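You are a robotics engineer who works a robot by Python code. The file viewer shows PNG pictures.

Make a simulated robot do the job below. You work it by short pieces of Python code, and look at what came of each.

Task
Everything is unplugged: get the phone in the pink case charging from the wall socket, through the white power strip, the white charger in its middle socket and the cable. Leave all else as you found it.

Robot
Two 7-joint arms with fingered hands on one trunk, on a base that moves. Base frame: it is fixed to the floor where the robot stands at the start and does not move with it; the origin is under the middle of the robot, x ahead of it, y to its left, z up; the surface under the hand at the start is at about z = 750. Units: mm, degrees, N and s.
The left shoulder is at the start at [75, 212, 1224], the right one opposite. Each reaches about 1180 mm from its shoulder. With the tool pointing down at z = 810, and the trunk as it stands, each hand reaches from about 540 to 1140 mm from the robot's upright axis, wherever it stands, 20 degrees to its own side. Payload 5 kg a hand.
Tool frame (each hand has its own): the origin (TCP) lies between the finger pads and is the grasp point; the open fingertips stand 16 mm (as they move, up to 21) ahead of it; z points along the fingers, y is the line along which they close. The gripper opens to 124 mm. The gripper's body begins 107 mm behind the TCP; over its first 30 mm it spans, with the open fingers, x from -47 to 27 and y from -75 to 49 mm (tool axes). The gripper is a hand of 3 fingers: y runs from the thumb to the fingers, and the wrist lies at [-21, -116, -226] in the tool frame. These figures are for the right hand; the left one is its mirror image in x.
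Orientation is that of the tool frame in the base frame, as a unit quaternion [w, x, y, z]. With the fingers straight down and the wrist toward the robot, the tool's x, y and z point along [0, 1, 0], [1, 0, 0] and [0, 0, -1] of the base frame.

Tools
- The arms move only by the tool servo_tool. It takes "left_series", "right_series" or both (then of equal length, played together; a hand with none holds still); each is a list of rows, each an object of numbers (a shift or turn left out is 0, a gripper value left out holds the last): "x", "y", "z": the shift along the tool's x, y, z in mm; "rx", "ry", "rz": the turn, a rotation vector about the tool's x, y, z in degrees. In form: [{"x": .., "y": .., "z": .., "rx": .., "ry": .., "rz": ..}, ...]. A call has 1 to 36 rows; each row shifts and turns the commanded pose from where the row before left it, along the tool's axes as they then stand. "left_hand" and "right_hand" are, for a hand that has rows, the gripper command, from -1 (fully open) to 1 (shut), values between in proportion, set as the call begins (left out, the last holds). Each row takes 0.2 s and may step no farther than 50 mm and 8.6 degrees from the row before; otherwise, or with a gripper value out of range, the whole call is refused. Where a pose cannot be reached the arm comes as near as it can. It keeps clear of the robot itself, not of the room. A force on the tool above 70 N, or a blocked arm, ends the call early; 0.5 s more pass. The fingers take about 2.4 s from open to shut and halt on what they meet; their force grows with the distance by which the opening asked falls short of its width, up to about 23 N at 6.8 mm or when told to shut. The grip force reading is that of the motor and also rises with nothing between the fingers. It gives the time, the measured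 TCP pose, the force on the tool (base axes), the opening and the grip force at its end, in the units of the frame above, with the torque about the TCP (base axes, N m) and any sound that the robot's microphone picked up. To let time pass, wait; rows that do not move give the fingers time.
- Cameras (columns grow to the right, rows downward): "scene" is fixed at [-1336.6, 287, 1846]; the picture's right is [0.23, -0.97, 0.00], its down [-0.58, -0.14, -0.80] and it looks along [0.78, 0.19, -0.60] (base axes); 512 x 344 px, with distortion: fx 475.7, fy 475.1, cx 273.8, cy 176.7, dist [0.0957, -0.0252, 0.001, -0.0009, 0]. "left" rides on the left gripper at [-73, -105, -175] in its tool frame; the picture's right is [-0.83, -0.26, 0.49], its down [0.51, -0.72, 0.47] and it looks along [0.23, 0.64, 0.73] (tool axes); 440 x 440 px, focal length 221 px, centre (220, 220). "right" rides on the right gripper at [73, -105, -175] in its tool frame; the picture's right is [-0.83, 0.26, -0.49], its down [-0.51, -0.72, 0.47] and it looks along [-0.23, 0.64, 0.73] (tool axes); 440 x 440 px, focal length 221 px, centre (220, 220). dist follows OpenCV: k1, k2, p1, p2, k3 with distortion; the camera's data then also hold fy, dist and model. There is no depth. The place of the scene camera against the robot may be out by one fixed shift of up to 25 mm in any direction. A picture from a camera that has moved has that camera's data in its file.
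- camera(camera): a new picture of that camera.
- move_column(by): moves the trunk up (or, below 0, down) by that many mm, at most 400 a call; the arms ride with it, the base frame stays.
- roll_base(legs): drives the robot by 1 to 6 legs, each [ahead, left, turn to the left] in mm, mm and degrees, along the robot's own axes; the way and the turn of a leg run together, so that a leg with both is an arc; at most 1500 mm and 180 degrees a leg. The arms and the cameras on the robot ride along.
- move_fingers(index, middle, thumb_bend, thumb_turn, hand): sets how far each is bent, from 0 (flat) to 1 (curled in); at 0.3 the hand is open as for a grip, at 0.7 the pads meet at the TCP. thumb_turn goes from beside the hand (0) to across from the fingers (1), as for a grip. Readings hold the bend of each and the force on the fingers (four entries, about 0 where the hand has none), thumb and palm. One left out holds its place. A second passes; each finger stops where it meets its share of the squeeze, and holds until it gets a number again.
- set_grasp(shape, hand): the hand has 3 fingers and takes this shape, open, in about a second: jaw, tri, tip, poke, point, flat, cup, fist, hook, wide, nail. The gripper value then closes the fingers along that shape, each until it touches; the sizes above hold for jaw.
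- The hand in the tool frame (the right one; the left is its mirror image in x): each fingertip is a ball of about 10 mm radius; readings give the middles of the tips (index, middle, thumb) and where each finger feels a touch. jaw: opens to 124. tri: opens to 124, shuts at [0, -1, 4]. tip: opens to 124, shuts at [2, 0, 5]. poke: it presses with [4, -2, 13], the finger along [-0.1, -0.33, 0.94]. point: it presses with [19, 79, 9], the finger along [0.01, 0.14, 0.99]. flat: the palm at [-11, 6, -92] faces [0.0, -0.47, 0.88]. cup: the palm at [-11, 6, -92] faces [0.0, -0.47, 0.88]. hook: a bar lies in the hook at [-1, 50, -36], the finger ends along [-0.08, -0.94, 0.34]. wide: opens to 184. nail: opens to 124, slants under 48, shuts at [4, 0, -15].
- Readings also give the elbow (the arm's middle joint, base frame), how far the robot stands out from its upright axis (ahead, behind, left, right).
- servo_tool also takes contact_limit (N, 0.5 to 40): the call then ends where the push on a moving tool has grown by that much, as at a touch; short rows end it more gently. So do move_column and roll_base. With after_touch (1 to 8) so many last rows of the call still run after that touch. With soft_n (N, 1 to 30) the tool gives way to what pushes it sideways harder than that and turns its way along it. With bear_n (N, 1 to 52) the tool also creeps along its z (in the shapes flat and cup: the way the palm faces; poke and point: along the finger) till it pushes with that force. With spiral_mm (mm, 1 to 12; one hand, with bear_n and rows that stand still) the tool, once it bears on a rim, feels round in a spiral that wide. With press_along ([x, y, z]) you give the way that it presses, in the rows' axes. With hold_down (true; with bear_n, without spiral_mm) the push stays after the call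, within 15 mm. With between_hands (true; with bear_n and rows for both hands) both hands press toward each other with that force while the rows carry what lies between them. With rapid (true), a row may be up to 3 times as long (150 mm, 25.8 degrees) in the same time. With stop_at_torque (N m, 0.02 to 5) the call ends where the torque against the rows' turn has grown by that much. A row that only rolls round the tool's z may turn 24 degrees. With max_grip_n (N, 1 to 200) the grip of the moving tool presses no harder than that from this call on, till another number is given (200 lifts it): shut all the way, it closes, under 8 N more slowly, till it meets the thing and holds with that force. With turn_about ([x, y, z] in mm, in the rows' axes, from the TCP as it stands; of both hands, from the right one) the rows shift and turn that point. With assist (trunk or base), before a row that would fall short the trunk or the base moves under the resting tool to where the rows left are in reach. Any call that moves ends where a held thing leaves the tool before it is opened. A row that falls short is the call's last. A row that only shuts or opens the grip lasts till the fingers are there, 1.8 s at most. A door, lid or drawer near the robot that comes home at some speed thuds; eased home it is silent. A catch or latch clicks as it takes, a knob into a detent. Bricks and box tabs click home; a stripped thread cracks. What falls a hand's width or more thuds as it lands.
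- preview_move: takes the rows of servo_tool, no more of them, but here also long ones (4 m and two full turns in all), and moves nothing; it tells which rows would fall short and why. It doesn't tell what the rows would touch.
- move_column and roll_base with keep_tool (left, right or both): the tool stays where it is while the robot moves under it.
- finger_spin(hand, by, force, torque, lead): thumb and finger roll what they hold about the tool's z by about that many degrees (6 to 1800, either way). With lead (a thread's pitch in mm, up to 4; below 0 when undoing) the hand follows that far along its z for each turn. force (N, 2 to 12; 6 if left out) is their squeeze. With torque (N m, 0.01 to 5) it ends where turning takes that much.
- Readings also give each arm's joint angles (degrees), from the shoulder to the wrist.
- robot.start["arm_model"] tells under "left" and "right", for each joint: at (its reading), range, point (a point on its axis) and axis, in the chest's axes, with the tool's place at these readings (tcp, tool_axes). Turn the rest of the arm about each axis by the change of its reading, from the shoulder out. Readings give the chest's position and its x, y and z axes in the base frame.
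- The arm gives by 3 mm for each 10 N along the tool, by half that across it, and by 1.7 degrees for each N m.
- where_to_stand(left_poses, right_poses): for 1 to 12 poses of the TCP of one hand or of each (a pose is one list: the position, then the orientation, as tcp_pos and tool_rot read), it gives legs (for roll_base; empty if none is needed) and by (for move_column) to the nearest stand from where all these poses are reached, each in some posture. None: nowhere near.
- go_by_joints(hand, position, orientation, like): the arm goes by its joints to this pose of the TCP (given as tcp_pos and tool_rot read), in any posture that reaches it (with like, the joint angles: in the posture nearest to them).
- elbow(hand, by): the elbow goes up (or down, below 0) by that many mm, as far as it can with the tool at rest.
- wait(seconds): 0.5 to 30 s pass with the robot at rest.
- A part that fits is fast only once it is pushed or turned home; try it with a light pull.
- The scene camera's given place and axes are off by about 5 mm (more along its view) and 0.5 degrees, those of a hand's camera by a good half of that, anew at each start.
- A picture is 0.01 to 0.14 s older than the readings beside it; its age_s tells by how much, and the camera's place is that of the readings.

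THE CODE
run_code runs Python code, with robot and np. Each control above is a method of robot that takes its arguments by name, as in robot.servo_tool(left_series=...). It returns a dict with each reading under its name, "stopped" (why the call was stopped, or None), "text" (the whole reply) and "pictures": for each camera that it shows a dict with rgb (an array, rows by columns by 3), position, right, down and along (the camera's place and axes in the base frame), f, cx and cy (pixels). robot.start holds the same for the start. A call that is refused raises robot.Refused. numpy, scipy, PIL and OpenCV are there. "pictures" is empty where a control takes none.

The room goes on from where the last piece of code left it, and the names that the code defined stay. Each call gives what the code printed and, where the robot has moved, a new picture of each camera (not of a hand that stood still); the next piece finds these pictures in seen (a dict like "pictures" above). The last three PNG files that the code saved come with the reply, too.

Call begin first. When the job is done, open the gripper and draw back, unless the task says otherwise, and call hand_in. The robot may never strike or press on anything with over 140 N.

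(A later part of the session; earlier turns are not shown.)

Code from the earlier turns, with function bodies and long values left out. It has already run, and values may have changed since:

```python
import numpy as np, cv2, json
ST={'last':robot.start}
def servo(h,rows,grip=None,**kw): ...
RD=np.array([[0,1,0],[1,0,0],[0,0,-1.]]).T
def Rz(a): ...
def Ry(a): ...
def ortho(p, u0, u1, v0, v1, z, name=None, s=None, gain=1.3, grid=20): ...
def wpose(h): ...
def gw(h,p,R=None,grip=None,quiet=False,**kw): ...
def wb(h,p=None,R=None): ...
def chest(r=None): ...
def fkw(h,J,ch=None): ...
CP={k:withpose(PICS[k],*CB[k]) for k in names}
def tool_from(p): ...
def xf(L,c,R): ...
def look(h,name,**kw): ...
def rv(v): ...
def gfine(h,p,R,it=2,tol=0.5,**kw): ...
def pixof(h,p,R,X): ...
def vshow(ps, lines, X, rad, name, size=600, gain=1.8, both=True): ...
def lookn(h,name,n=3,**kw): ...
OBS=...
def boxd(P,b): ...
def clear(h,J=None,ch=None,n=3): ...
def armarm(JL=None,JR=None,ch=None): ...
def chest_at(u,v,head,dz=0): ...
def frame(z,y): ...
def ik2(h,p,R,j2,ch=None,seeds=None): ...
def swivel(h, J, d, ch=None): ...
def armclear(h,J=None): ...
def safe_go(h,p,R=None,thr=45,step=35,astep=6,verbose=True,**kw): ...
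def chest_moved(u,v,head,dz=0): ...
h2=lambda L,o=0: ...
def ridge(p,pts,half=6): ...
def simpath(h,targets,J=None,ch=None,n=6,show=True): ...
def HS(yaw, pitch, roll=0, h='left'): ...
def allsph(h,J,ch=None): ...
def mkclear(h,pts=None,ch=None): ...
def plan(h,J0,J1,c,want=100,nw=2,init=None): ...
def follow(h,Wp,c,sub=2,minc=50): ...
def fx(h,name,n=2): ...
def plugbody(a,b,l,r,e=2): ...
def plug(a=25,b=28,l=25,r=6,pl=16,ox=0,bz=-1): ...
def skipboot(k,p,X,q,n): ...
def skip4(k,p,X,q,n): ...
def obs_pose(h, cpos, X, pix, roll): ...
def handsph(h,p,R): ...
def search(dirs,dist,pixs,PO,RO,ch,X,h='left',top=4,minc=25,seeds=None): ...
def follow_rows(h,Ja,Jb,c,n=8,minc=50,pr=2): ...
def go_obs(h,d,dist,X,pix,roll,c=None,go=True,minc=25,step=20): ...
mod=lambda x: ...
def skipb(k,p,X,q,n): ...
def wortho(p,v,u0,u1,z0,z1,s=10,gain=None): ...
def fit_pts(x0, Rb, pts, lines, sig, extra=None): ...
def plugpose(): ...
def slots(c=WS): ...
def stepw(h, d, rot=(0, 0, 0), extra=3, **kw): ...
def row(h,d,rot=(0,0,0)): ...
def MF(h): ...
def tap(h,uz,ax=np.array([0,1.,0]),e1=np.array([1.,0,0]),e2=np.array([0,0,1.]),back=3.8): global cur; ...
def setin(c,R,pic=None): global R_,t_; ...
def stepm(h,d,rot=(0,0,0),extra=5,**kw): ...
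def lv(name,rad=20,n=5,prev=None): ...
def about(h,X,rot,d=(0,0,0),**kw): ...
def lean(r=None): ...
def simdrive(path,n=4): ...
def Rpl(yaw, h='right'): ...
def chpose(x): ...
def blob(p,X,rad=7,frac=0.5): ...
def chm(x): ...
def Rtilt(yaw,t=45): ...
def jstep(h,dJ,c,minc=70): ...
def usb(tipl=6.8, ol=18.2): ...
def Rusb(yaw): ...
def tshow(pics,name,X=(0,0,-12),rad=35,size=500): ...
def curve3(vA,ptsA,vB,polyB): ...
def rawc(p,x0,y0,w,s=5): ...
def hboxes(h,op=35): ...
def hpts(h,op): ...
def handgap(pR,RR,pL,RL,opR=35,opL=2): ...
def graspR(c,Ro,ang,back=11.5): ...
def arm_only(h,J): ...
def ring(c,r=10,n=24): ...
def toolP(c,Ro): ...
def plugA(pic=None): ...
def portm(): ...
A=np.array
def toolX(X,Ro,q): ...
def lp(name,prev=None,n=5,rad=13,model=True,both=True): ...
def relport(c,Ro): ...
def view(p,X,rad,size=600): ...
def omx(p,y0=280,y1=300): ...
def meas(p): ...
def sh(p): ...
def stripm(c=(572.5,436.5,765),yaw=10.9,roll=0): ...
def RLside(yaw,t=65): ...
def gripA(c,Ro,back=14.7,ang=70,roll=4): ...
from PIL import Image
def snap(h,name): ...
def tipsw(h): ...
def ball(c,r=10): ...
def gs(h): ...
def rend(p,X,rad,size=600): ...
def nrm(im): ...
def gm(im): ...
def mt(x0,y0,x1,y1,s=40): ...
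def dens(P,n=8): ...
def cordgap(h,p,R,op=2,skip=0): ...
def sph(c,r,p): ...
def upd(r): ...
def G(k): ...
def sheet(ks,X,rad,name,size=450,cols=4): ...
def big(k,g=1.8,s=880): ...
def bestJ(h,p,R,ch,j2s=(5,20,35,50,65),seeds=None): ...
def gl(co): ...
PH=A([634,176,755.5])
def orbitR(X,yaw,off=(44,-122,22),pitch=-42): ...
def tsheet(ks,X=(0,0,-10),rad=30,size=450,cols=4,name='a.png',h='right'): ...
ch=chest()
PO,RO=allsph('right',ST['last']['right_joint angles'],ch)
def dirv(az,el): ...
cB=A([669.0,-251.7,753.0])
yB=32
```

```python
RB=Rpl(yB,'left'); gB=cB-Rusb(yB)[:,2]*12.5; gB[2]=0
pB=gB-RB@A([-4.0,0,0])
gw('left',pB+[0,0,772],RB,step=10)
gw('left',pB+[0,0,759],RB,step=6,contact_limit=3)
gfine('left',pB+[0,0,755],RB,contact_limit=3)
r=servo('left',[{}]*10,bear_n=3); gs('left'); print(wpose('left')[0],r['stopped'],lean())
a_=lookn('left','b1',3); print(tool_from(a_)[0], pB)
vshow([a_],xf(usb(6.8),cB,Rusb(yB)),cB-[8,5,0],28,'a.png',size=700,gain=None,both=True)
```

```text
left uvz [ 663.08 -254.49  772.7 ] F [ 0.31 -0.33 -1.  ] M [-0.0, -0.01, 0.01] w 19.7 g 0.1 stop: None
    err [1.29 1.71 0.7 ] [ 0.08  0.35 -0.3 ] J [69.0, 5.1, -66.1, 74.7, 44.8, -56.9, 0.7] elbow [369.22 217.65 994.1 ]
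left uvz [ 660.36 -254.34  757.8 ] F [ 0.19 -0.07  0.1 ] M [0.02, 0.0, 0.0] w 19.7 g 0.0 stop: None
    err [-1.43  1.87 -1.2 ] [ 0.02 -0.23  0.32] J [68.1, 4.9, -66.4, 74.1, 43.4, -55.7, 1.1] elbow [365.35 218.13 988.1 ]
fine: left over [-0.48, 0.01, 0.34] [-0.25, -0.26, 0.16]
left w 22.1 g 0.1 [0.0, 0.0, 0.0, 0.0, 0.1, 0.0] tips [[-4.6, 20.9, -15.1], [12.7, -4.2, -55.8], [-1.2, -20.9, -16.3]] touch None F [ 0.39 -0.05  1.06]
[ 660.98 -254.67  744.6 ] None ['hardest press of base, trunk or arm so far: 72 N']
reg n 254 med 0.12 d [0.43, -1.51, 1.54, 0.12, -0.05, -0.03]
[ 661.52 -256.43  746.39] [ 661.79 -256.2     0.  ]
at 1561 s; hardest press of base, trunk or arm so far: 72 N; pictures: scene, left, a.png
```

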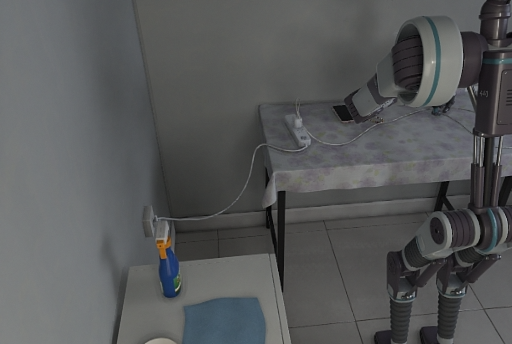

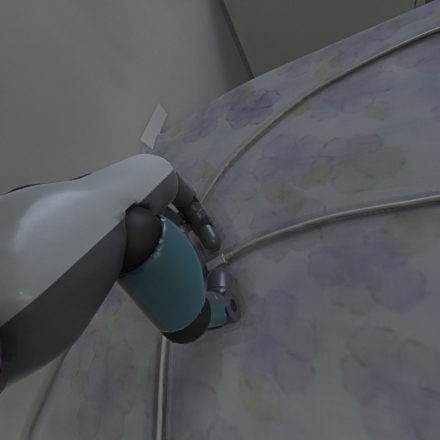

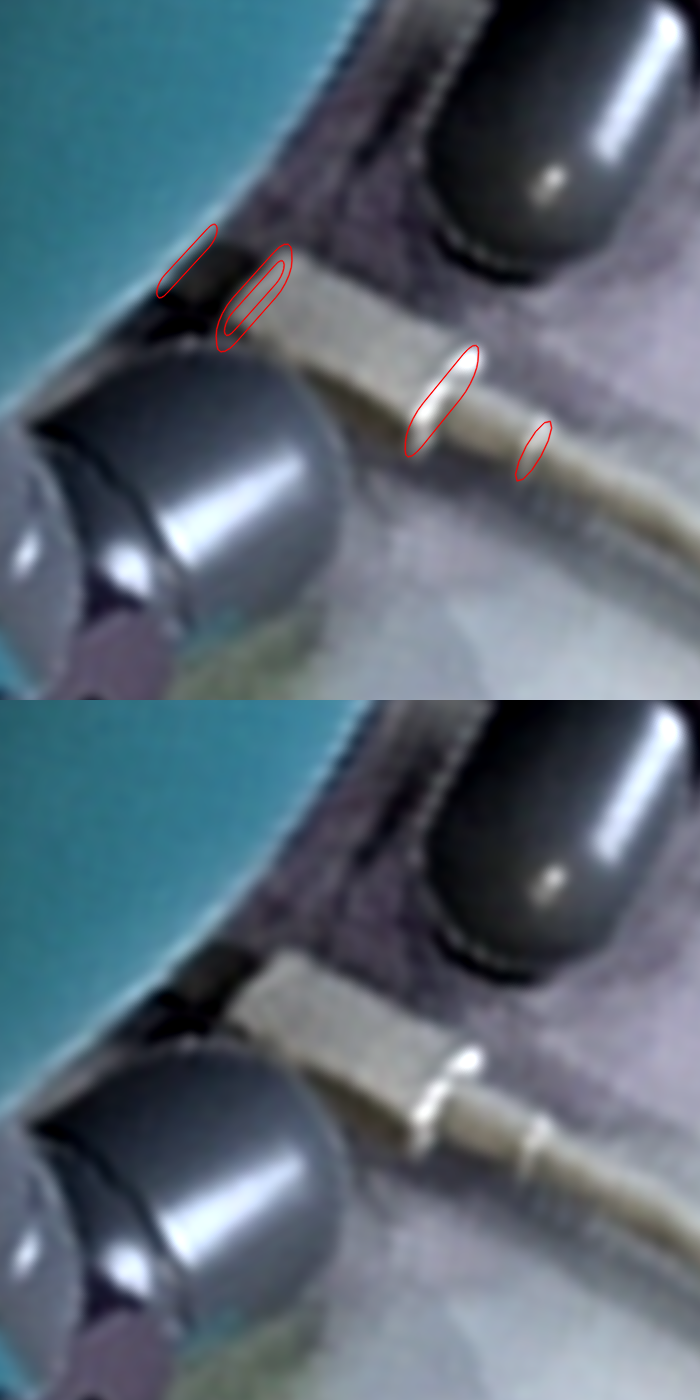

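```python
r=servo('left',[{}]*12,1.0,bear_n=3,max_grip_n=5); gs('left'); print(wpose('left')[0],r['stopped'])
a_=lookn('left','b2',3,verbose=False)
r=servo('left',[dict(z=-8)]*2+[{}]*3); gs('left'); print(wpose('left')[0],r['stopped'])
b_=lookn('left','b3',3,verbose=False)
def inhand(ks,name='a.png',X=(2,0,-8),rad=26,size=600,lines=None):
    # plug as seen from the carrying hand's own camera, in a frame fixed to the tool
    ims=[]
    for k in ks:
        p=G(k); t,Q=tool_from(p); im,_=rend(p,t+Q@A(X,float),rad,size); im=nrm(im); cv2.putText(im,k,(5,18),0,0.6,(255,255,0),2); ims.append(im)
    Image.fromarray(np.hstack(ims)).save(name)
inhand(['b1','b2','b3'])
```

```text
left w 1.2 g 4.8 [6.4, 0.0, 0.0, 0.0, 6.6, 0.1] tips [[-6.1, 10.8, -14.2], [12.8, -4.4, -68.9], [-3.3, -13.4, -15.9]] touch [[-2.6, 4.4, -5.9], None, [-0.2, -6.1, -6.5]] F [ 0.57 -0.98  3.29]
[ 662.83 -255.15  746.7 ] None
left w 1.1 g 4.7 [5.8, 0.0, 0.0, 0.1, 6.9, 0.0] tips [[-5.8, 10.0, -13.5], [12.8, -4.4, -68.9], [-3.3, -13.4, -15.9]] touch [[-3.2, 4.1, -8.0], None, [-2.0, -6.1, -6.7]] F [ 0.26 -0.08 -0.21]
[ 661.44 -255.16  761.7 ] None
at 1566 s; hardest press of base, trunk or arm so far: 72 N; pictures: scene, left, a.png
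```

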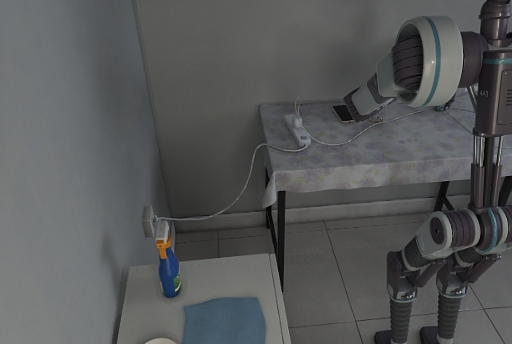

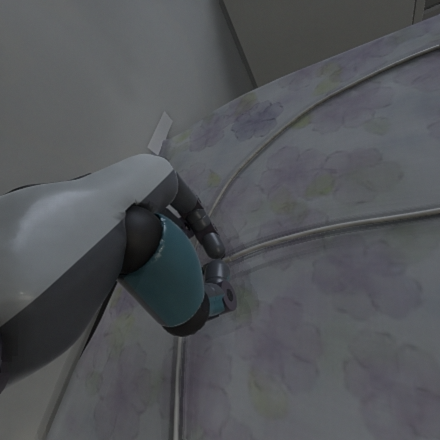

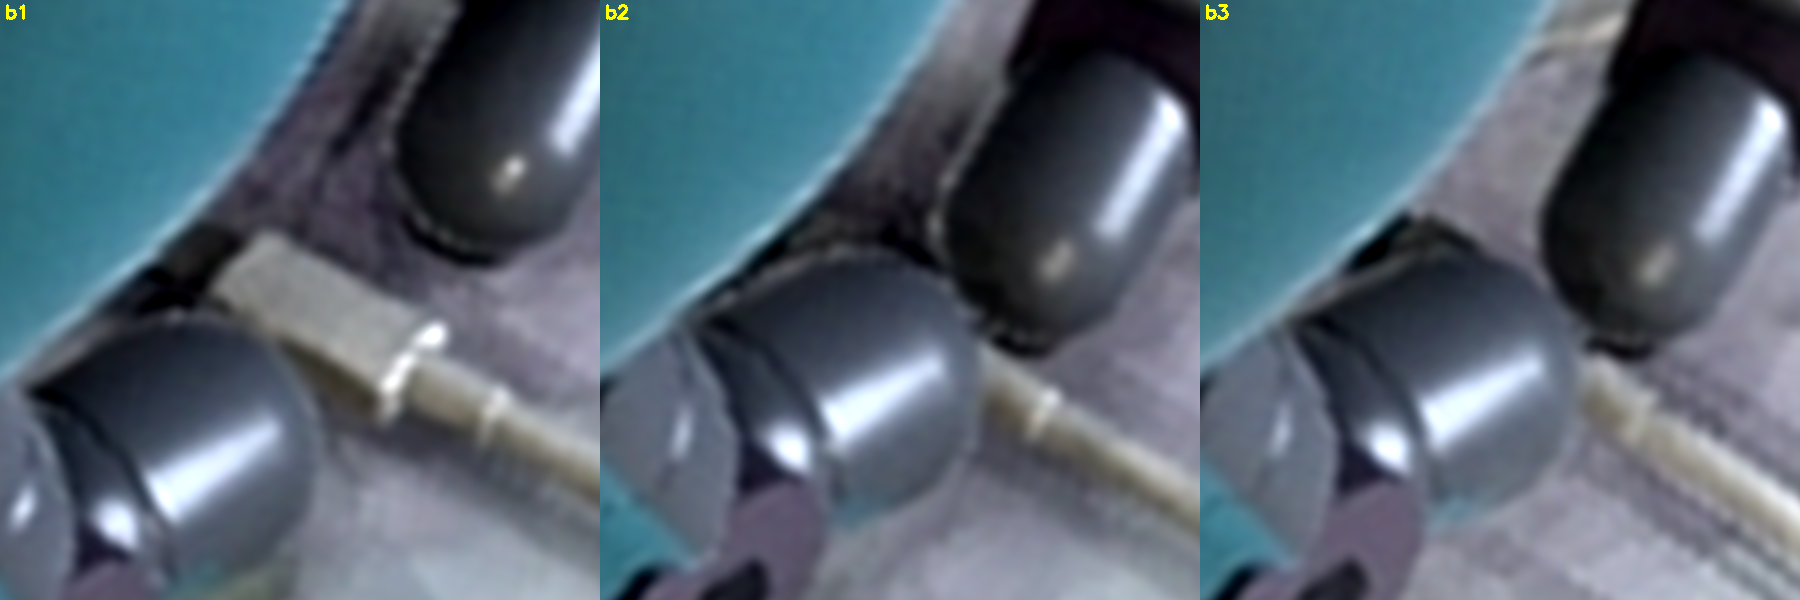

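```python
way=[(A([645,-235,785.]),Rpl(33,'left')),(A([590,-135,790.]),Rpl(40,'left')),(A([545,-20,790.]),Rpl(42,'left')),(A([510,90,790.]),Rpl(35,'left')),(A([505,165,788.]),Rpl(15,'left')),(A([560,171,775.]),Rpl(4,'left')),(A([615,175,750.]),Rpl(4,'left'))]
J=simpath('left',way)
print(fkw('left',J)[2])
for j2 in (25,35,45,55,65):
    J,e,a=ik2('left',*way[-1],j2,seeds=[[70,j2,-70,90,80,-50,-40]]); print(J.round(),round(e,1),clear('left',J),fkw('left',J)[2][3].round())
```

```text
[ 645. -235.  785.] [ 68.   8. -65.  81.  43. -59.   4.] err 0.0 elb [361. 246. 987.] worst (75, 'arc', 'elbow')
[ 590. -135.  790.] [ 61.  20. -63.  99.  36. -64.  15.] err 0.0 elb [312. 349. 964.] worst (41, 'arc', 'elbow')
[545. -20. 790.] [ 56.  35. -60. 112.  38. -62.  16.] err 0.0 elb [253. 457. 977.] worst (49, 'arc', 'fore')
[510.  90. 790.] [ 54.  49. -59. 117.  51. -54.   3.] err 0.0 elb [ 199.  554. 1032.] worst (50, 'arc', 'fore')
[505. 165. 788.] [ 57.  56. -60. 112.  78. -51. -34.] err 0.0 elb [ 186.  592. 1079.] worst (33, 'arc', 'fore')
[560. 171. 775.] [ 61.  50. -60.  99.  88. -59. -53.] err 0.0 elb [ 229.  559. 1065.] worst (18, 'arc', 'fore')
[615. 175. 750.] [ 64.  45. -60.  88.  90. -61. -60.] err 0.0 elb [ 260.  526. 1050.] worst (-2, 'arc', 'fore')
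[[   2.4   126.29 1303.01]
 [   2.12  210.09 1303.01]
 [  71.01  311.58 1228.45]
 [ 259.81  526.28 1050.43]
 [ 388.81  468.99 1013.87]
 [ 628.26  292.02  975.54]
 [ 630.55  258.91  931.58]]
[ 44.  25. -19.  88.  65. -88. -66.] 0.0 [(-29, 'arc', 'fore'), (58, 'phone', 'hand'), (68, 'table', 'hand')] [204. 402. 912.]
[ 50.  35. -35.  88.  76. -76. -62.] 0.0 [(-29, 'arc', 'fore'), (58, 'phone', 'hand'), (68, 'table', 'hand')] [222. 468. 964.]
[ 64.  45. -61.  88.  91. -60. -60.] 0.0 [(-1, 'arc', 'fore'), (58, 'phone', 'hand'), (68, 'table', 'hand')] [ 261.  527. 1052.]
[ 83.  48. -90.  88. 106. -46. -63.] 0.1 [(12, 'arc', 'fore'), (58, 'phone', 'hand'), (68, 'table', 'hand')] [ 306.  545. 1143.]
[ 83.  48. -90.  88. 106. -46. -63.] 0.2 [(12, 'arc', 'fore'), (58, 'phone', 'hand'), (68, 'table', 'hand')] [ 306.  546. 1143.]
at 1566 s; hardest press of base, trunk or arm so far: 72 N; pictures: none, as the robot has not moved
```

```python
for w in way[:4]:
    r=gw('left',*w,step=10,astep=2); print('    ',clear('left',n=2),r['left_finger forces'],r['left_width'])
    if r['stopped'] or r['left_finger forces'][0]<2: break
look('left','b4',verbose=False); look('right','b4r',verbose=False)
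Image.fromarray(np.vstack([ortho(CP[k],290,850,-560,400,752,s=1.3,gain=1.7,grid=50) for k in ('b4','b4r')])).save('a.png'); inhand(['b3','b4'],'b.png')
```

```text
left uvz [ 646.4  -234.21  785.4 ] F [ 0.67  0.07 -0.3 ] M [0.0, 0.0, -0.01] w 1.1 g 4.9 stop: None
    err [1.4  0.79 0.4 ] [-0.1  -0.13  0.24] J [67.4, 8.3, -65.1, 81.4, 42.4, -59.3, 4.2] elbow [358.   247.43 984.5 ]
     [(74, 'arc', 'elbow'), (102, 'table', 'hand')] [5.7, 0.0, 0.0, 0.0, 7.0, 0.0] 1.1
left uvz [ 591.13 -134.38  789.4 ] F [-0.04  0.76 -0.6 ] M [0.02, -0.02, 0.0] w 1.1 g 4.6 stop: None
    err [ 1.13  0.62 -0.6 ] [ 0.47 -0.03 -0.56] J [61.4, 20.5, -63.3, 99.3, 36.6, -64.0, 14.1] elbow [313.12 346.8  966.3 ]
     [(45, 'arc', 'elbow'), (107, 'table', 'hand')] [5.9, 0.1, 0.0, 0.0, 7.2, 0.0] 1.1
left uvz [544.51 -21.34 790.  ] F [-0.66  0.24  0.5 ] M [0.0, 0.01, 0.04] w 1.1 g 4.6 stop: None
    err [-0.49 -1.34 -0.  ] [-0.13  0.09  0.12] J [55.6, 34.6, -60.0, 112.1, 38.0, -62.3, 15.8] elbow [253.22 455.4  978.2 ]
     [(56, 'arc', 'fore'), (107, 'table', 'hand')] [5.8, 0.0, 0.0, 0.1, 7.4, 0.0] 1.1
left uvz [508.22  89.35 789.3 ] F [-0.54 -0.01  0.1 ] M [-0.03, 0.01, -0.03] w 0.8 g 5.3 stop: None
    err [-1.78 -0.65 -0.7 ] [-0.41 -0.4   0.39] J [53.3, 49.8, -59.0, 117.5, 50.3, -53.0, 3.5] elbow [ 195.48  554.33 1032.5 ]
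     [(51, 'arc', 'fore'), (106, 'table', 'hand')] [5.8, 0.0, 0.1, 0.0, 7.3, 0.1] 0.8
at 1577 s; hardest press of base, trunk or arm so far: 72 N; pictures: scene, left, a.png, b.png
```

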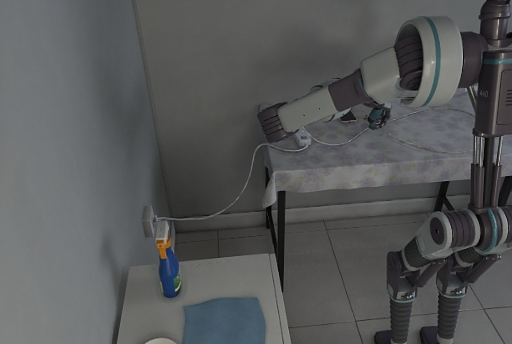

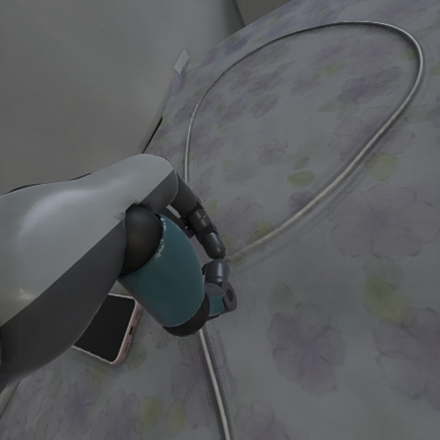

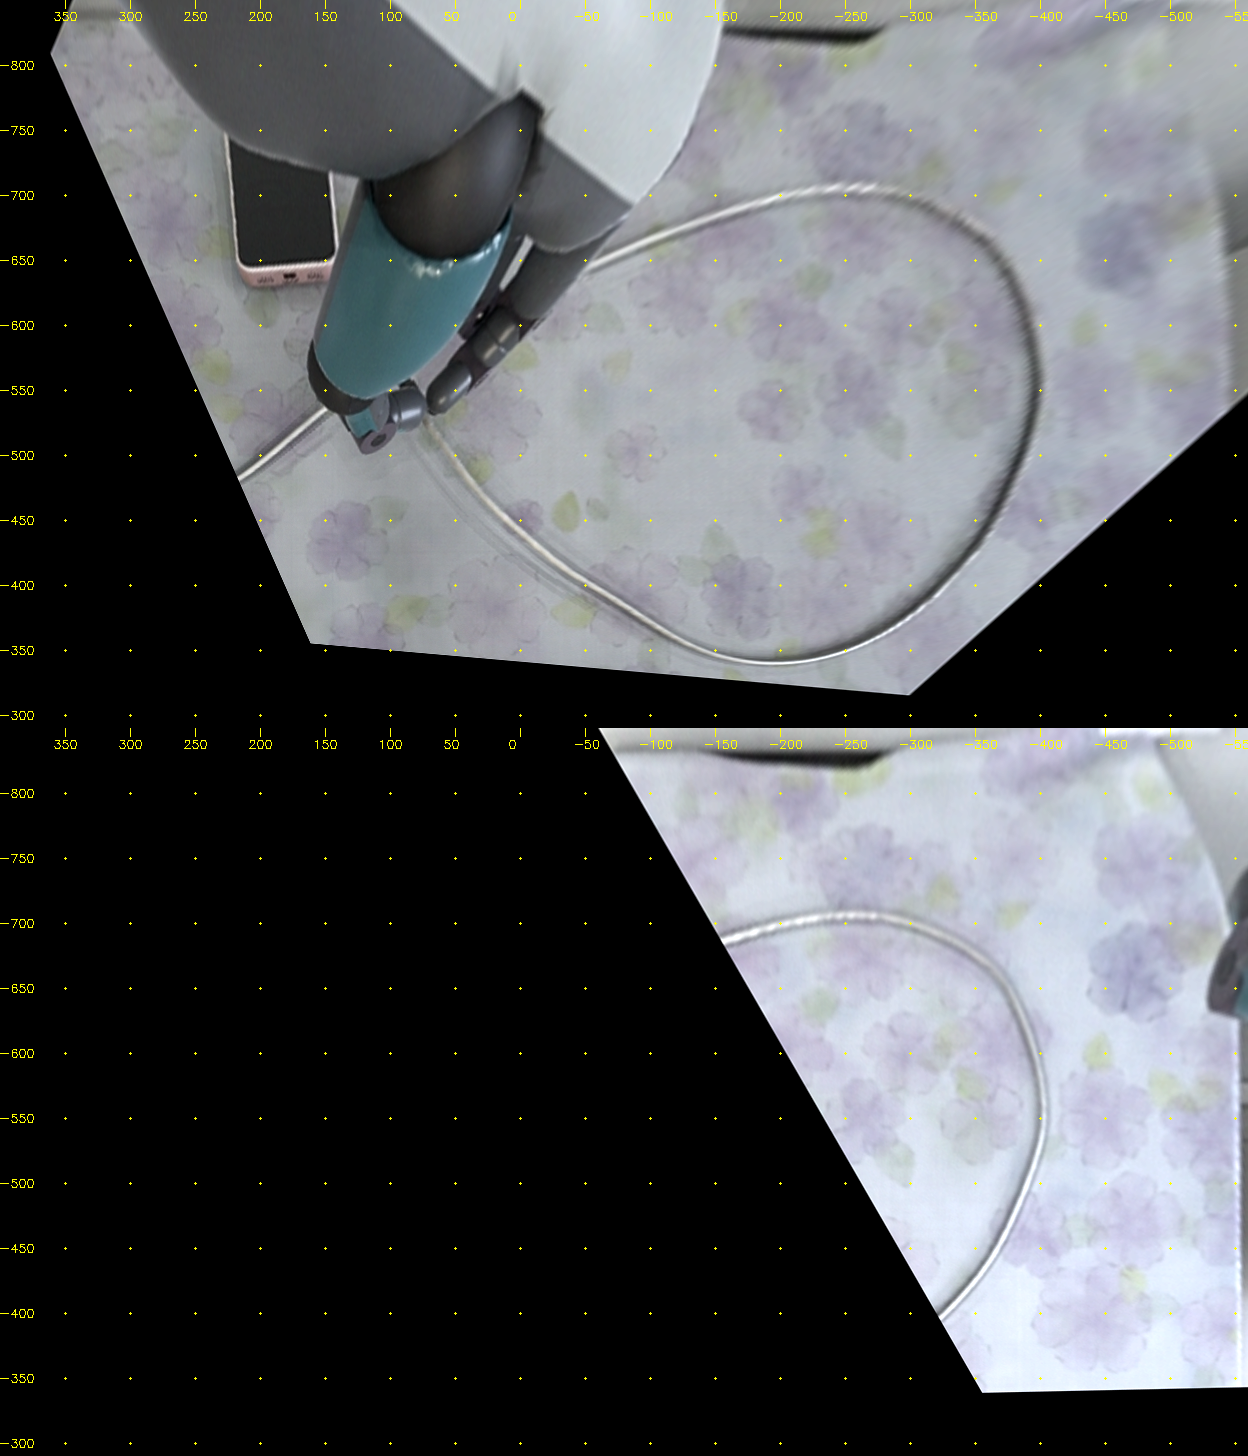

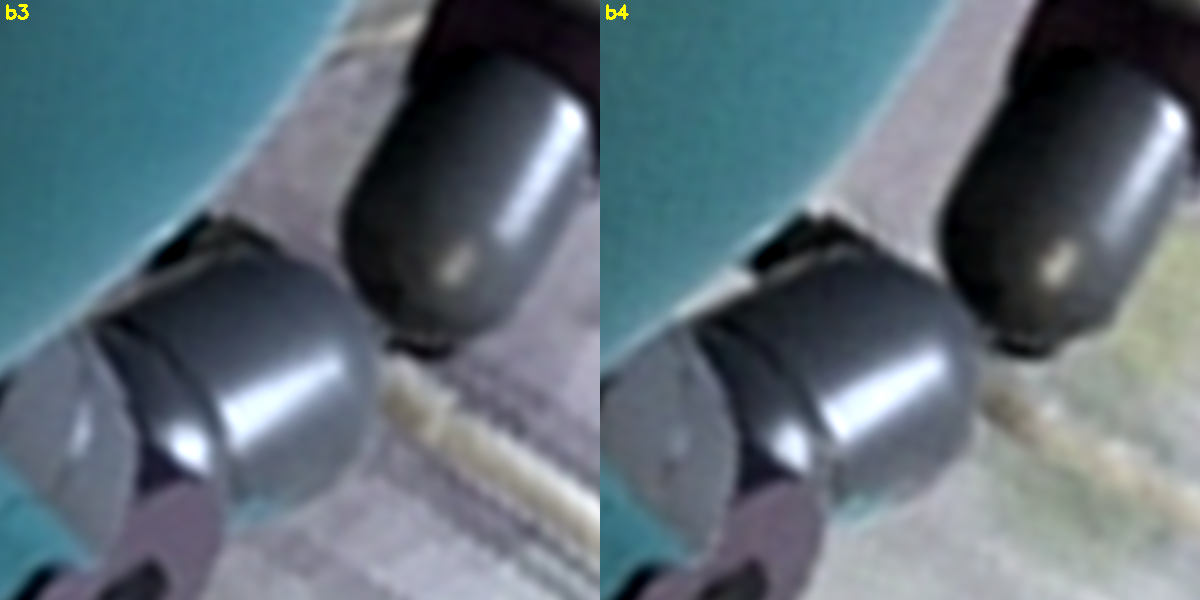

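```python
r=upd(robot.elbow(hand='left',by=70)); wb('left'); print(clear('left'))
way2=[(A([480,160,788.]),Rpl(22,'left')),(A([480,200,785.]),Rpl(5,'left')),(A([530,190,778.]),Rpl(-3,'left')),(A([580,173,762.]),Rpl(0,'left'))]
simpath('left',way2+[(A([615,175,750.]),Rpl(4,'left'))])
for w in way2:
    r=gw('left',*w,step=8,astep=2); print('    ',clear('left',n=2),r['left_finger forces'],r['left_width'])
    if r['stopped'] or r['left_finger forces'][0]<2: break
look('left','b5',verbose=False); look('right','b5r',verbose=False)
Image.fromarray(np.vstack([ortho(CP[k],290,850,-560,400,752,s=1.3,gain=1.7,grid=50) for k in ('b5',)])).save('a.png'); inhand(['b4','b5'],'b.png')
```

```text
left uvz [508.71  89.81 788.5 ] F [0.27 0.43 0.3 ] M [-0.01, 0.01, -0.03] w 0.8 g 4.9 stop: None J [69.9, 53.6, -80.0, 117.3, 49.7, -43.8, 13.7] elbow [ 240.12  574.22 1103.8 ]
[(61, 'arc', 'fore'), (105, 'table', 'hand'), (142, 'phone', 'hand')]
[480. 160. 788.] [ 73.  62. -84. 117.  71. -38. -16.] err 0.0 elb [ 208.  615. 1151.] worst (43, 'arc', 'fore')
[480. 200. 785.] [ 75.  63. -84. 111.  94. -44. -50.] err 0.0 elb [ 205.  620. 1160.] worst (27, 'arc', 'fore')
[530. 190. 778.] [ 76.  56. -82. 101. 101. -51. -62.] err 0.0 elb [ 247.  589. 1142.] worst (26, 'arc', 'fore')
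[580. 173. 762.] [ 77.  51. -82.  94. 101. -51. -62.] err 0.0 elb [ 278.  559. 1126.] worst (19, 'arc', 'fore')
[615. 175. 750.] [ 77.  48. -81.  88. 102. -50. -61.] err 0.0 elb [ 292.  543. 1118.] worst (9, 'arc', 'fore')
left uvz [479.03 159.74 789.1 ] F [-0.08 -1.36  0.4 ] M [0.01, -0.0, 0.0] w 0.8 g 4.9 stop: None
    err [-0.97 -0.26  1.1 ] [-0.12  0.11  0.05] J [74.2, 62.0, -85.3, 116.9, 71.8, -37.5, -15.9] elbow [ 208.77  613.29 1155.8 ]
     [(43, 'arc', 'fore'), (106, 'table', 'hand')] [5.8, 0.1, 0.0, 0.0, 7.3, 0.0] 0.8
left uvz [480.65 200.54 784.4 ] F [-0.59 -0.74  0.9 ] M [0.0, 0.01, -0.01] w 0.8 g 4.6 stop: None
    err [ 0.65  0.54 -0.6 ] [ 0.24  0.08 -0.44] J [76.8, 63.1, -86.0, 111.1, 94.7, -43.4, -50.6] elbow [ 209.57  620.89 1167.6 ]
     [(27, 'arc', 'fore'), (102, 'table', 'hand')] [7.0, 0.0, 0.1, 0.0, 7.7, 0.0] 0.8
left uvz [528.85 189.01 777.1 ] F [ 0.6  -0.12 -0.2 ] M [0.01, 0.01, 0.06] w 0.8 g 5.2 stop: None
    err [-1.15 -0.99 -0.9 ] [-0.29 -0.29 -0.02] J [77.4, 56.7, -83.5, 101.7, 101.3, -50.1, -62.8] elbow [ 246.75  588.61 1144.9 ]
     [(25, 'arc', 'fore'), (94, 'table', 'hand')] [7.7, 0.1, 0.1, 0.0, 7.7, 0.0] 0.8
left uvz [581.61 173.66 762.5 ] F [-0.19 -0.78 -0.3 ] M [-0.01, -0.02, 0.0] w 0.8 g 4.9 stop: None
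    err [1.61 0.66 0.5 ] [0.15 0.21 0.22] J [78.8, 51.0, -83.7, 93.7, 101.9, -50.3, -61.7] elbow [ 282.97  559.77 1133.3 ]
     [(20, 'arc', 'fore'), (76, 'phone', 'hand')] [8.0, 0.0, 0.0, 0.1, 7.6, 0.1] 0.8
at 1587 s; hardest press of base, trunk or arm so far: 72 N; pictures: scene, left, a.png, b.png
```

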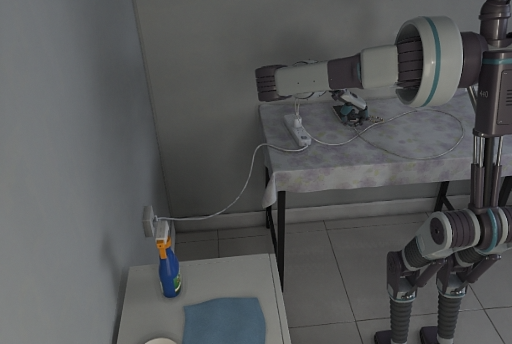

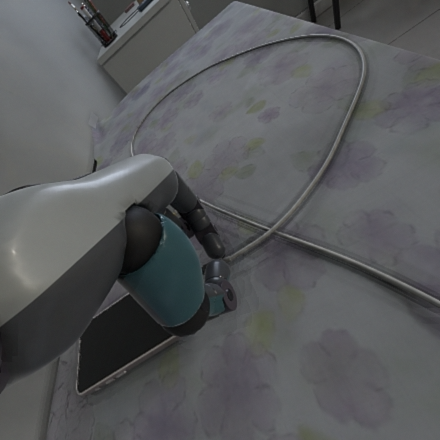

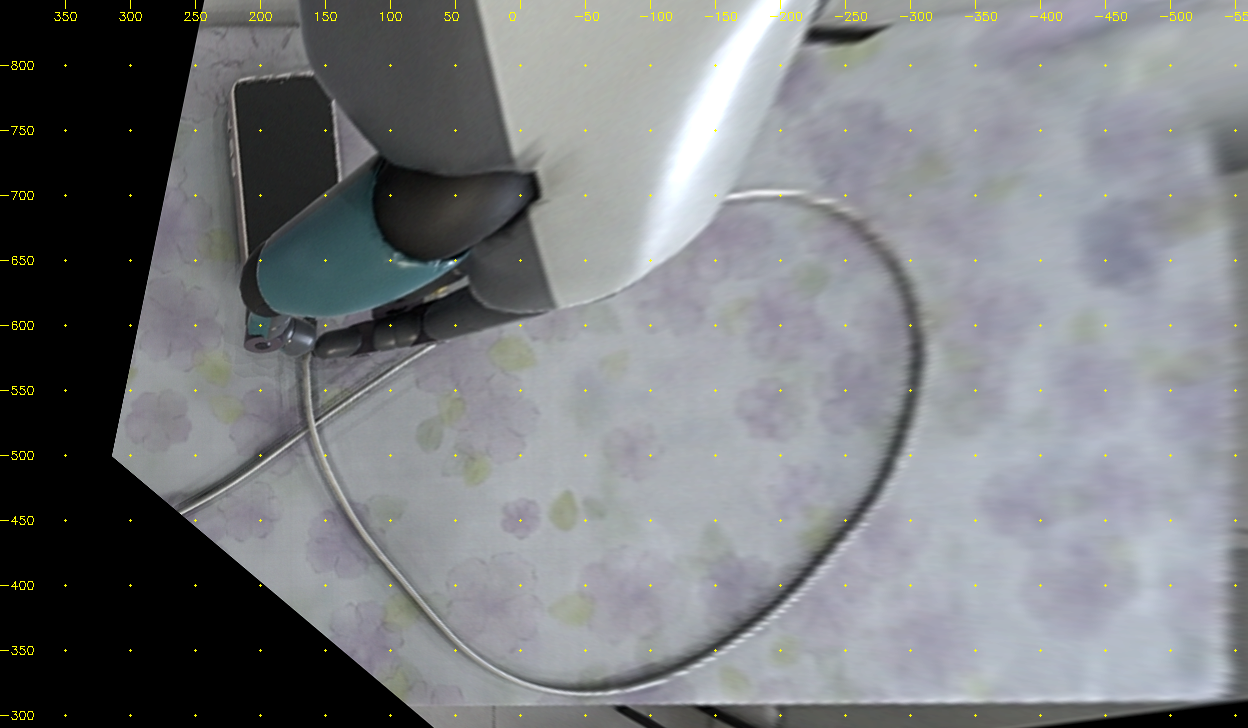

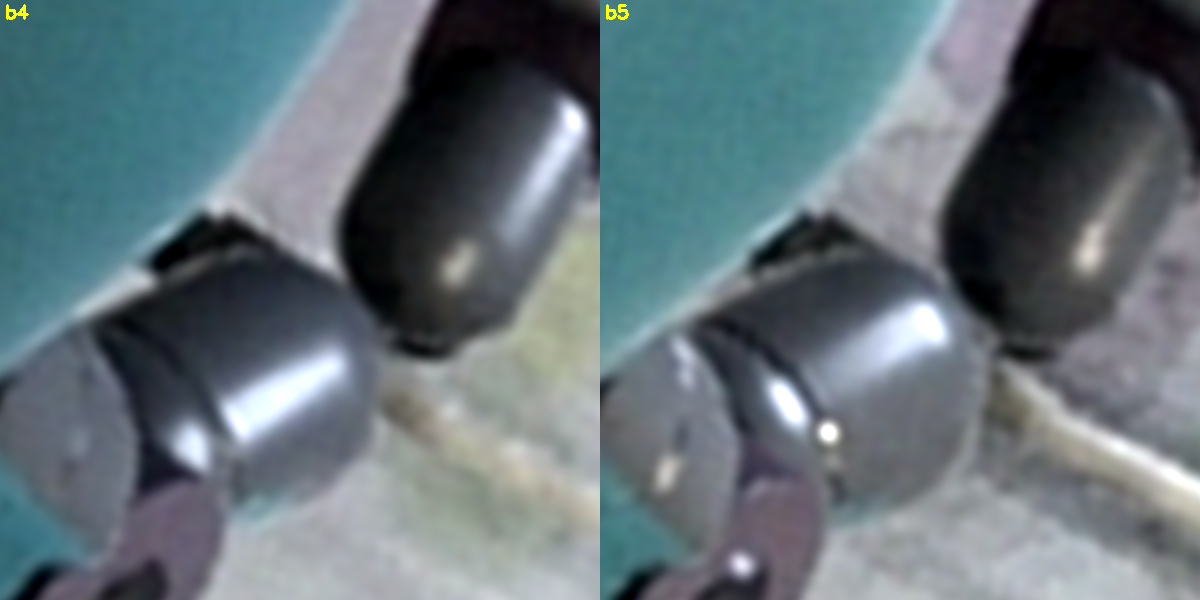

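```python
pI=A([618,175,749.]); RI=Rpl(4,'left')
tipc=A([-4,8,5.])
def holdpose(c,yaw,pitch,roll=0):
    R=Rz(yaw)@Ry(pitch)@RD; R=rv(Rz(yaw)@A([roll,0,0.]))@R; return A([c[0],c[1],771.5])-R@tipc,R
def azel(o,X=PH):
    d=o-X; return round(np.degrees(np.arctan2(d[1],d[0]))),round(np.degrees(np.arcsin(d[2]/np.linalg.norm(d))))
for c,yaw,pit in [((755,170),55,-42),((755,170),50,-42),((745,170),55,-42),((745,175),50,-45),((735,175),55,-42),((735,185),55,-45),((725,175),60,-42),((765,172),48,-40)]:
    p,R=holdpose(c,yaw,pit); px,o=pixof('right',p,R,PH); P=p+hpts('right',2)@R.T
    print(c,yaw,pit,p.round(),px,o.round(),azel(o),'gap',int(handgap(p,R,pI,RI,2,2)[0]),'minz',[int((p+A([[x,y,z] for x in (b[0][0],b[1][0]) for y in (b[0][1],b[1][1]) for z in (b[0][2],b[1][2])])@R.T)[:,2].min()) for b in hboxes('right',2)],bestJ('right',p,R,chest(),j2s=(10,)))
```

```text
(755, 170) 55 -42 [746. 165. 770.] [ 96. 250. 161.] [572.  47. 830.] (-116, 27) gap 12 minz [743, 759, 776, 761, 799, 797, 787] (45, (45, 'table'), 32, array([ 49.,  10., -40.,  73.,  88., -24., -65.]))
(755, 170) 50 -42 [746. 165. 770.] [100. 260. 153.] [562.  64. 830.] (-123, 29) gap 5 minz [743, 759, 776, 761, 799, 797, 787] (45, (45, 'table'), 33, array([ 48.,  10., -41.,  75.,  75., -18., -53.]))
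(745, 170) 55 -42 [736. 165. 770.] [111. 253. 165.] [562.  47. 830.] (-119, 27) gap 5 minz [743, 759, 776, 761, 799, 797, 787] (45, (45, 'table'), 32, array([ 48.,  10., -39.,  74.,  85., -24., -63.]))
(745, 175) 50 -45 [736. 171. 769.] [121. 262. 152.] [550.  67. 819.] (-127, 25) gap 0 minz [743, 757, 772, 756, 792, 786, 775] (32, (32, 'table'), 32, array([ 46.,  10., -41.,  76.,  85., -16., -63.]))
(735, 175) 55 -42 [726. 170. 770.] [127. 259. 166.] [552.  52. 830.] (-124, 26) gap 0 minz [743, 759, 776, 761, 799, 797, 787] (45, (45, 'table'), 32, array([ 47.,  10., -39.,  76.,  83., -24., -61.]))
(735, 185) 55 -45 [726. 180. 769.] [135. 264. 156.] [550.  60. 819.] (-126, 24) gap 0 minz [743, 757, 772, 756, 792, 786, 775] (32, (32, 'table'), 32, array([ 47.,  10., -41.,  74.,  94., -21., -71.]))
(725, 175) 60 -42 [717. 169. 770.] [137. 255. 177.] [553.  37. 830.] (-120, 25) gap 0 minz [743, 759, 776, 761, 799, 797, 787] (45, (45, 'table'), 32, array([ 47.,  10., -38.,  75.,  89., -29., -68.]))
(765, 172) 48 -40 [756. 168. 770.] [ 83. 269. 145.] [570.  74. 837.] (-122, 34) gap 8 minz [744, 760, 778, 764, 803, 804, 795] (54, (54, 'table'), 33, array([ 49.,  10., -43.,  75.,  64., -18., -40.]))
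at 1587 s; hardest press of base, trunk or arm so far: 72 N; pictures: none, as the robot has not moved
```

```python
for c,yaw,pit,ro in [((762,170),60,-46,0),((768,172),60,-46,0),((768,175),58,-48,0),((762,172),64,-46,0),((765,178),62,-46,0),((768,175),60,-44,8),((768,175),60,-48,-8)]:
    p,R=holdpose(c,yaw,pit,ro); px,o=pixof('right',p,R,PH)
    print(c,yaw,pit,ro,p.round(),px,o.round(),azel(o),'gap',handgap(p,R,pI,RI,2,2),'minz',[int((p+A([[x,y,z] for x in (b[0][0],b[1][0]) for y in (b[0][1],b[1][1]) for z in (b[0][2],b[1][2])])@R.T)[:,2].min()) for b in hboxes('right',2)],bestJ('right',p,R,chest(),j2s=(12,)))
```

```text
(762, 170) 60 -46 0 [754. 164. 769.] [ 85. 233. 165.] [589.  29. 815.] (-107, 21) gap (np.float64(25.910105802802434), 4) minz [742, 756, 771, 755, 789, 782, 771] (28, (28, 'table'), 34, array([ 53.,  12., -46.,  66., 116., -26., -89.]))
(768, 172) 60 -46 0 [760. 166. 769.] [ 75. 232. 162.] [595.  31. 815.] (-105, 22) gap (np.float64(30.043357630636947), 4) minz [742, 756, 771, 755, 789, 782, 771] (28, (28, 'table'), 34, array([ 55.,  12., -47.,  65., 119., -25., -90.]))
(768, 175) 58 -48 0 [760. 169. 769.] [ 78. 234. 154.] [589.  39. 808.] (-108, 20) gap (np.float64(25.382809146214527), 4) minz [742, 755, 769, 751, 784, 775, 763] (19, (19, 'table'), 35, array([ 54.,  12., -48.,  65., -54.,  22.,  83.]))
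(762, 172) 64 -46 0 [754. 166. 769.] [ 85. 229. 172.] [599.  19. 815.] (-103, 20) gap (np.float64(30.538284976580833), 4) minz [742, 756, 771, 755, 789, 782, 771] (28, (28, 'table'), 34, array([ 56.,  12., -47.,  63., 121., -30., -92.]))
(765, 178) 62 -46 0 [757. 172. 769.] [ 81. 234. 161.] [597.  31. 815.] (-104, 22) gap (np.float64(27.56214385433139), 4) minz [742, 756, 771, 755, 789, 782, 771] (28, (28, 'table'), 34, array([ 56.,  12., -49.,  64., 122., -27., -92.]))
(768, 175) 60 -44 8 [760. 169. 770.] [ 67. 261. 167.] [602.  31. 833.] (-102, 28) gap (np.float64(40.04050407591659), 4) minz [742, 756, 770, 756, 788, 797, 771] (33, (33, 'table'), 34, array([ 57.,  12., -48.,  64., 117., -26., -79.]))
(768, 175) 60 -48 -8 [760. 169. 768.] [ 89. 207. 154.] [590.  35. 796.] (-107, 15) gap (np.float64(10.66504121735986), 4) minz [740, 752, 765, 747, 779, 761, 759] (21, (21, 'table'), 35, array([ 54.,  12., -48.,  66., -54.,  24.,  76.]))
at 1587 s; hardest press of base, trunk or arm so far: 72 N; pictures: none, as the robot has not moved
```

```python
pH,RH=holdpose((765,173),58,-44); print(pH,pixof('right',pH,RH,PH),handgap(pH,RH,pI,RI,2,2))
wayR=[(A([600,-300,930.]),Rz(15)@Ry(-15)@RD),(A([700,-80,880.]),Rz(45)@Ry(-30)@RD),(pH+[0,-60,55],Rz(56)@Ry(-40)@RD),(pH+[0,0,25],RH),(pH,RH)]
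J=None
for w in wayR:
    J=simpath('right',[w],J); print('     ',armarm(JR=J),handgap(*w,*wpose('left'),2,2))
```

```text
[756.72 167.29 769.54] (array([ 80., 240., 159.]), array([587.62,  39.23, 822.3 ])) (np.float64(24.213397973984357), 4)
[ 600. -300.  930.] [ 44.  69. -39. 124.  33. -46.  44.] err 0.0 elb [ 107. -654. 1139.] worst (233, 'bwall', 'hand')
      (299, 'upper', 'upper') (np.float64(395.2820903941881), 4)
[700. -80. 880.] [ 63.  49. -62. 103.  51. -20.   9.] err 0.0 elb [ 247. -552. 1062.] worst (136, 'bwall', 'hand')
      (246, 'hand', 'hand') (np.float64(185.1252019286357), 4)
[756.72 107.29 824.54] [ 81.  29. -92.  80.  59.   7.   7.] err 0.0 elb [ 382. -416. 1086.] worst (76, 'bwall', 'hand')
      (103, 'hand', 'hand') (np.float64(84.2271503629832), 4)
[756.72 167.29 794.54] [ 80.  22. -95.  71.  58.  15.   8.] err 0.0 elb [ 396. -359. 1065.] worst (62, 'table', 'fore')
      (63, 'hand', 'hand') (np.float64(47.85634807869772), 2)
[756.72 167.29 769.54] [ 80.  20. -97.  68.  57.  17.  10.] err 0.0 elb [ 396. -347. 1059.] worst (37, 'table', 'fore')
      (67, 'hand', 'hand') (np.float64(47.92342782061566), 2)
at 1587 s; hardest press of base, trunk or arm so far: 72 N; pictures: none, as the robot has not moved
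```

```python
r=upd(robot.set_grasp(shape='poke',hand='right')); r=servo('right',[{}]*4,grip=1.0,max_grip_n=200); gs('right'); print(r['right_bend'])
r=upd(robot.move_fingers(hand='right',middle=0.72)); gs('right'); print(r['right_bend'])
for w in wayR[:4]:
    ok=safe_go('right',*w,thr=35,step=25,astep=5); print('   left',wpose('left')[0],ST['last']['left_finger forces'])
    if not ok: break
gs('right')
lookn('right','r0',4); lookn('left','r0l',3)
vshow([CP['r0'],CP['r0l']],[],(615,175,758),40,'a.png',size=800,gain=None,both=False)
```

```text
right w 0.0 g 0.1 [0.0, 0.0, 0.0, 0.1, 0.0, 0.0] tips [[4.0, 1.9, 4.0], [-11.3, -4.3, -55.6], [9.6, -4.0, -50.5]] touch None F [-0.13 -0.03  0.14]
[0.71, 0.93, 1.0, 1.0]
right w 39.7 g 0.0 [0.1, 0.0, 0.1, 0.0, 0.0, 0.1] tips [[4.0, 1.9, 4.0], [-13.7, -6.3, -39.1], [9.6, -4.0, -50.5]] touch None F [ 0.06 -0.07  0.01]
[0.71, 0.85, 1.0, 1.0]
right uvz [ 601.51 -299.56  931.  ] F [-0.27 -0.43  0.4 ] M [-0.02, -0.0, -0.01] w 39.3 g 0.1 stop: None
    err [1.51 0.44 1.  ] [0.07 0.06 0.08] J [43.7, 68.9, -38.7, 123.6, 33.5, -46.5, 43.3] elbow [ 107.98 -654.06 1137.7 ]
    clear [(232, 'bwall', 'hand'), (241, 'table', 'hand'), (493, 'phone', 'hand')] worst arm 306 arm-arm (299, 'upper', 'upper')
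   left [582.05 174.56 763.2 ] [8.1, 0.0, 0.0, 0.0, 8.0, 0.0]
right uvz [698.3  -79.17 881.3 ] F [ 0.34 -0.23  0.4 ] M [0.0, 0.0, 0.0] w 39.3 g 0.1 stop: None
    err [-1.7   0.83  1.3 ] [-0.03 -0.32 -0.23] J [60.7, 47.7, -59.2, 103.0, 51.0, -20.7, 6.7] elbow [ 242.5  -546.82 1049.4 ]
    clear [(136, 'bwall', 'hand'), (174, 'table', 'hand'), (300, 'phone', 'hand')] worst arm 203 arm-arm (245, 'hand', 'hand')
   left [582.22 174.71 763.1 ] [8.3, 0.0, 0.1, 0.0, 7.9, 0.0]
right uvz [758.87 106.35 824.5 ] F [0.08 0.5  0.3 ] M [0.01, 0.02, 0.0] w 39.3 g 0.0 stop: None
    err [ 2.15 -0.94 -0.04] [ 0.13  0.15 -0.02] J [83.5, 28.9, -95.6, 78.8, 65.5, 9.2, 3.5] elbow [ 389.53 -414.26 1100.8 ]
    clear [(74, 'bwall', 'hand'), (103, 'table', 'hand'), (131, 'phone', 'hand')] worst arm 108 arm-arm (106, 'hand', 'hand')
   left [582.01 174.15 763.5 ] [8.2, 0.0, 0.1, 0.1, 7.9, 0.0]
right uvz [756.8  167.08 792.2 ] F [0.17 0.47 0.4 ] M [0.02, -0.02, 0.02] w 39.3 g 0.1 stop: None
    err [ 0.09 -0.22 -2.34] [-0.26  0.17 -0.15] J [82.3, 21.5, -99.0, 71.1, 65.6, 16.6, 3.3] elbow [ 405.12 -352.84 1077.9 ]
    clear [(61, 'table', 'fore'), (70, 'phone', 'hand'), (78, 'bwall', 'hand')] worst arm 61 arm-arm (63, 'hand', 'hand')
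   left [582.14 174.21 763.3 ] [8.1, 0.1, 0.1, 0.1, 8.0, 0.0]
right w 39.3 g 0.1 [0.0, 0.0, 0.0, 0.0, 0.0, 0.1] tips [[4.2, 0.8, 3.5], [-15.0, 5.3, 0.7], [9.6, -4.0, -50.5]] touch None F [0.17 0.47 0.4 ]
reg n 107 med 0.25 d [4.43, 0.28, 0.28, 0.07, 0.03, 0.01]
reg n 147 med 0.16 d [-0.76, -1.53, 0.32, 0.11, 0.03, 0.01]
at 1611 s; hardest press of base, trunk or arm so far: 72 N; pictures: scene, right, a.png
```

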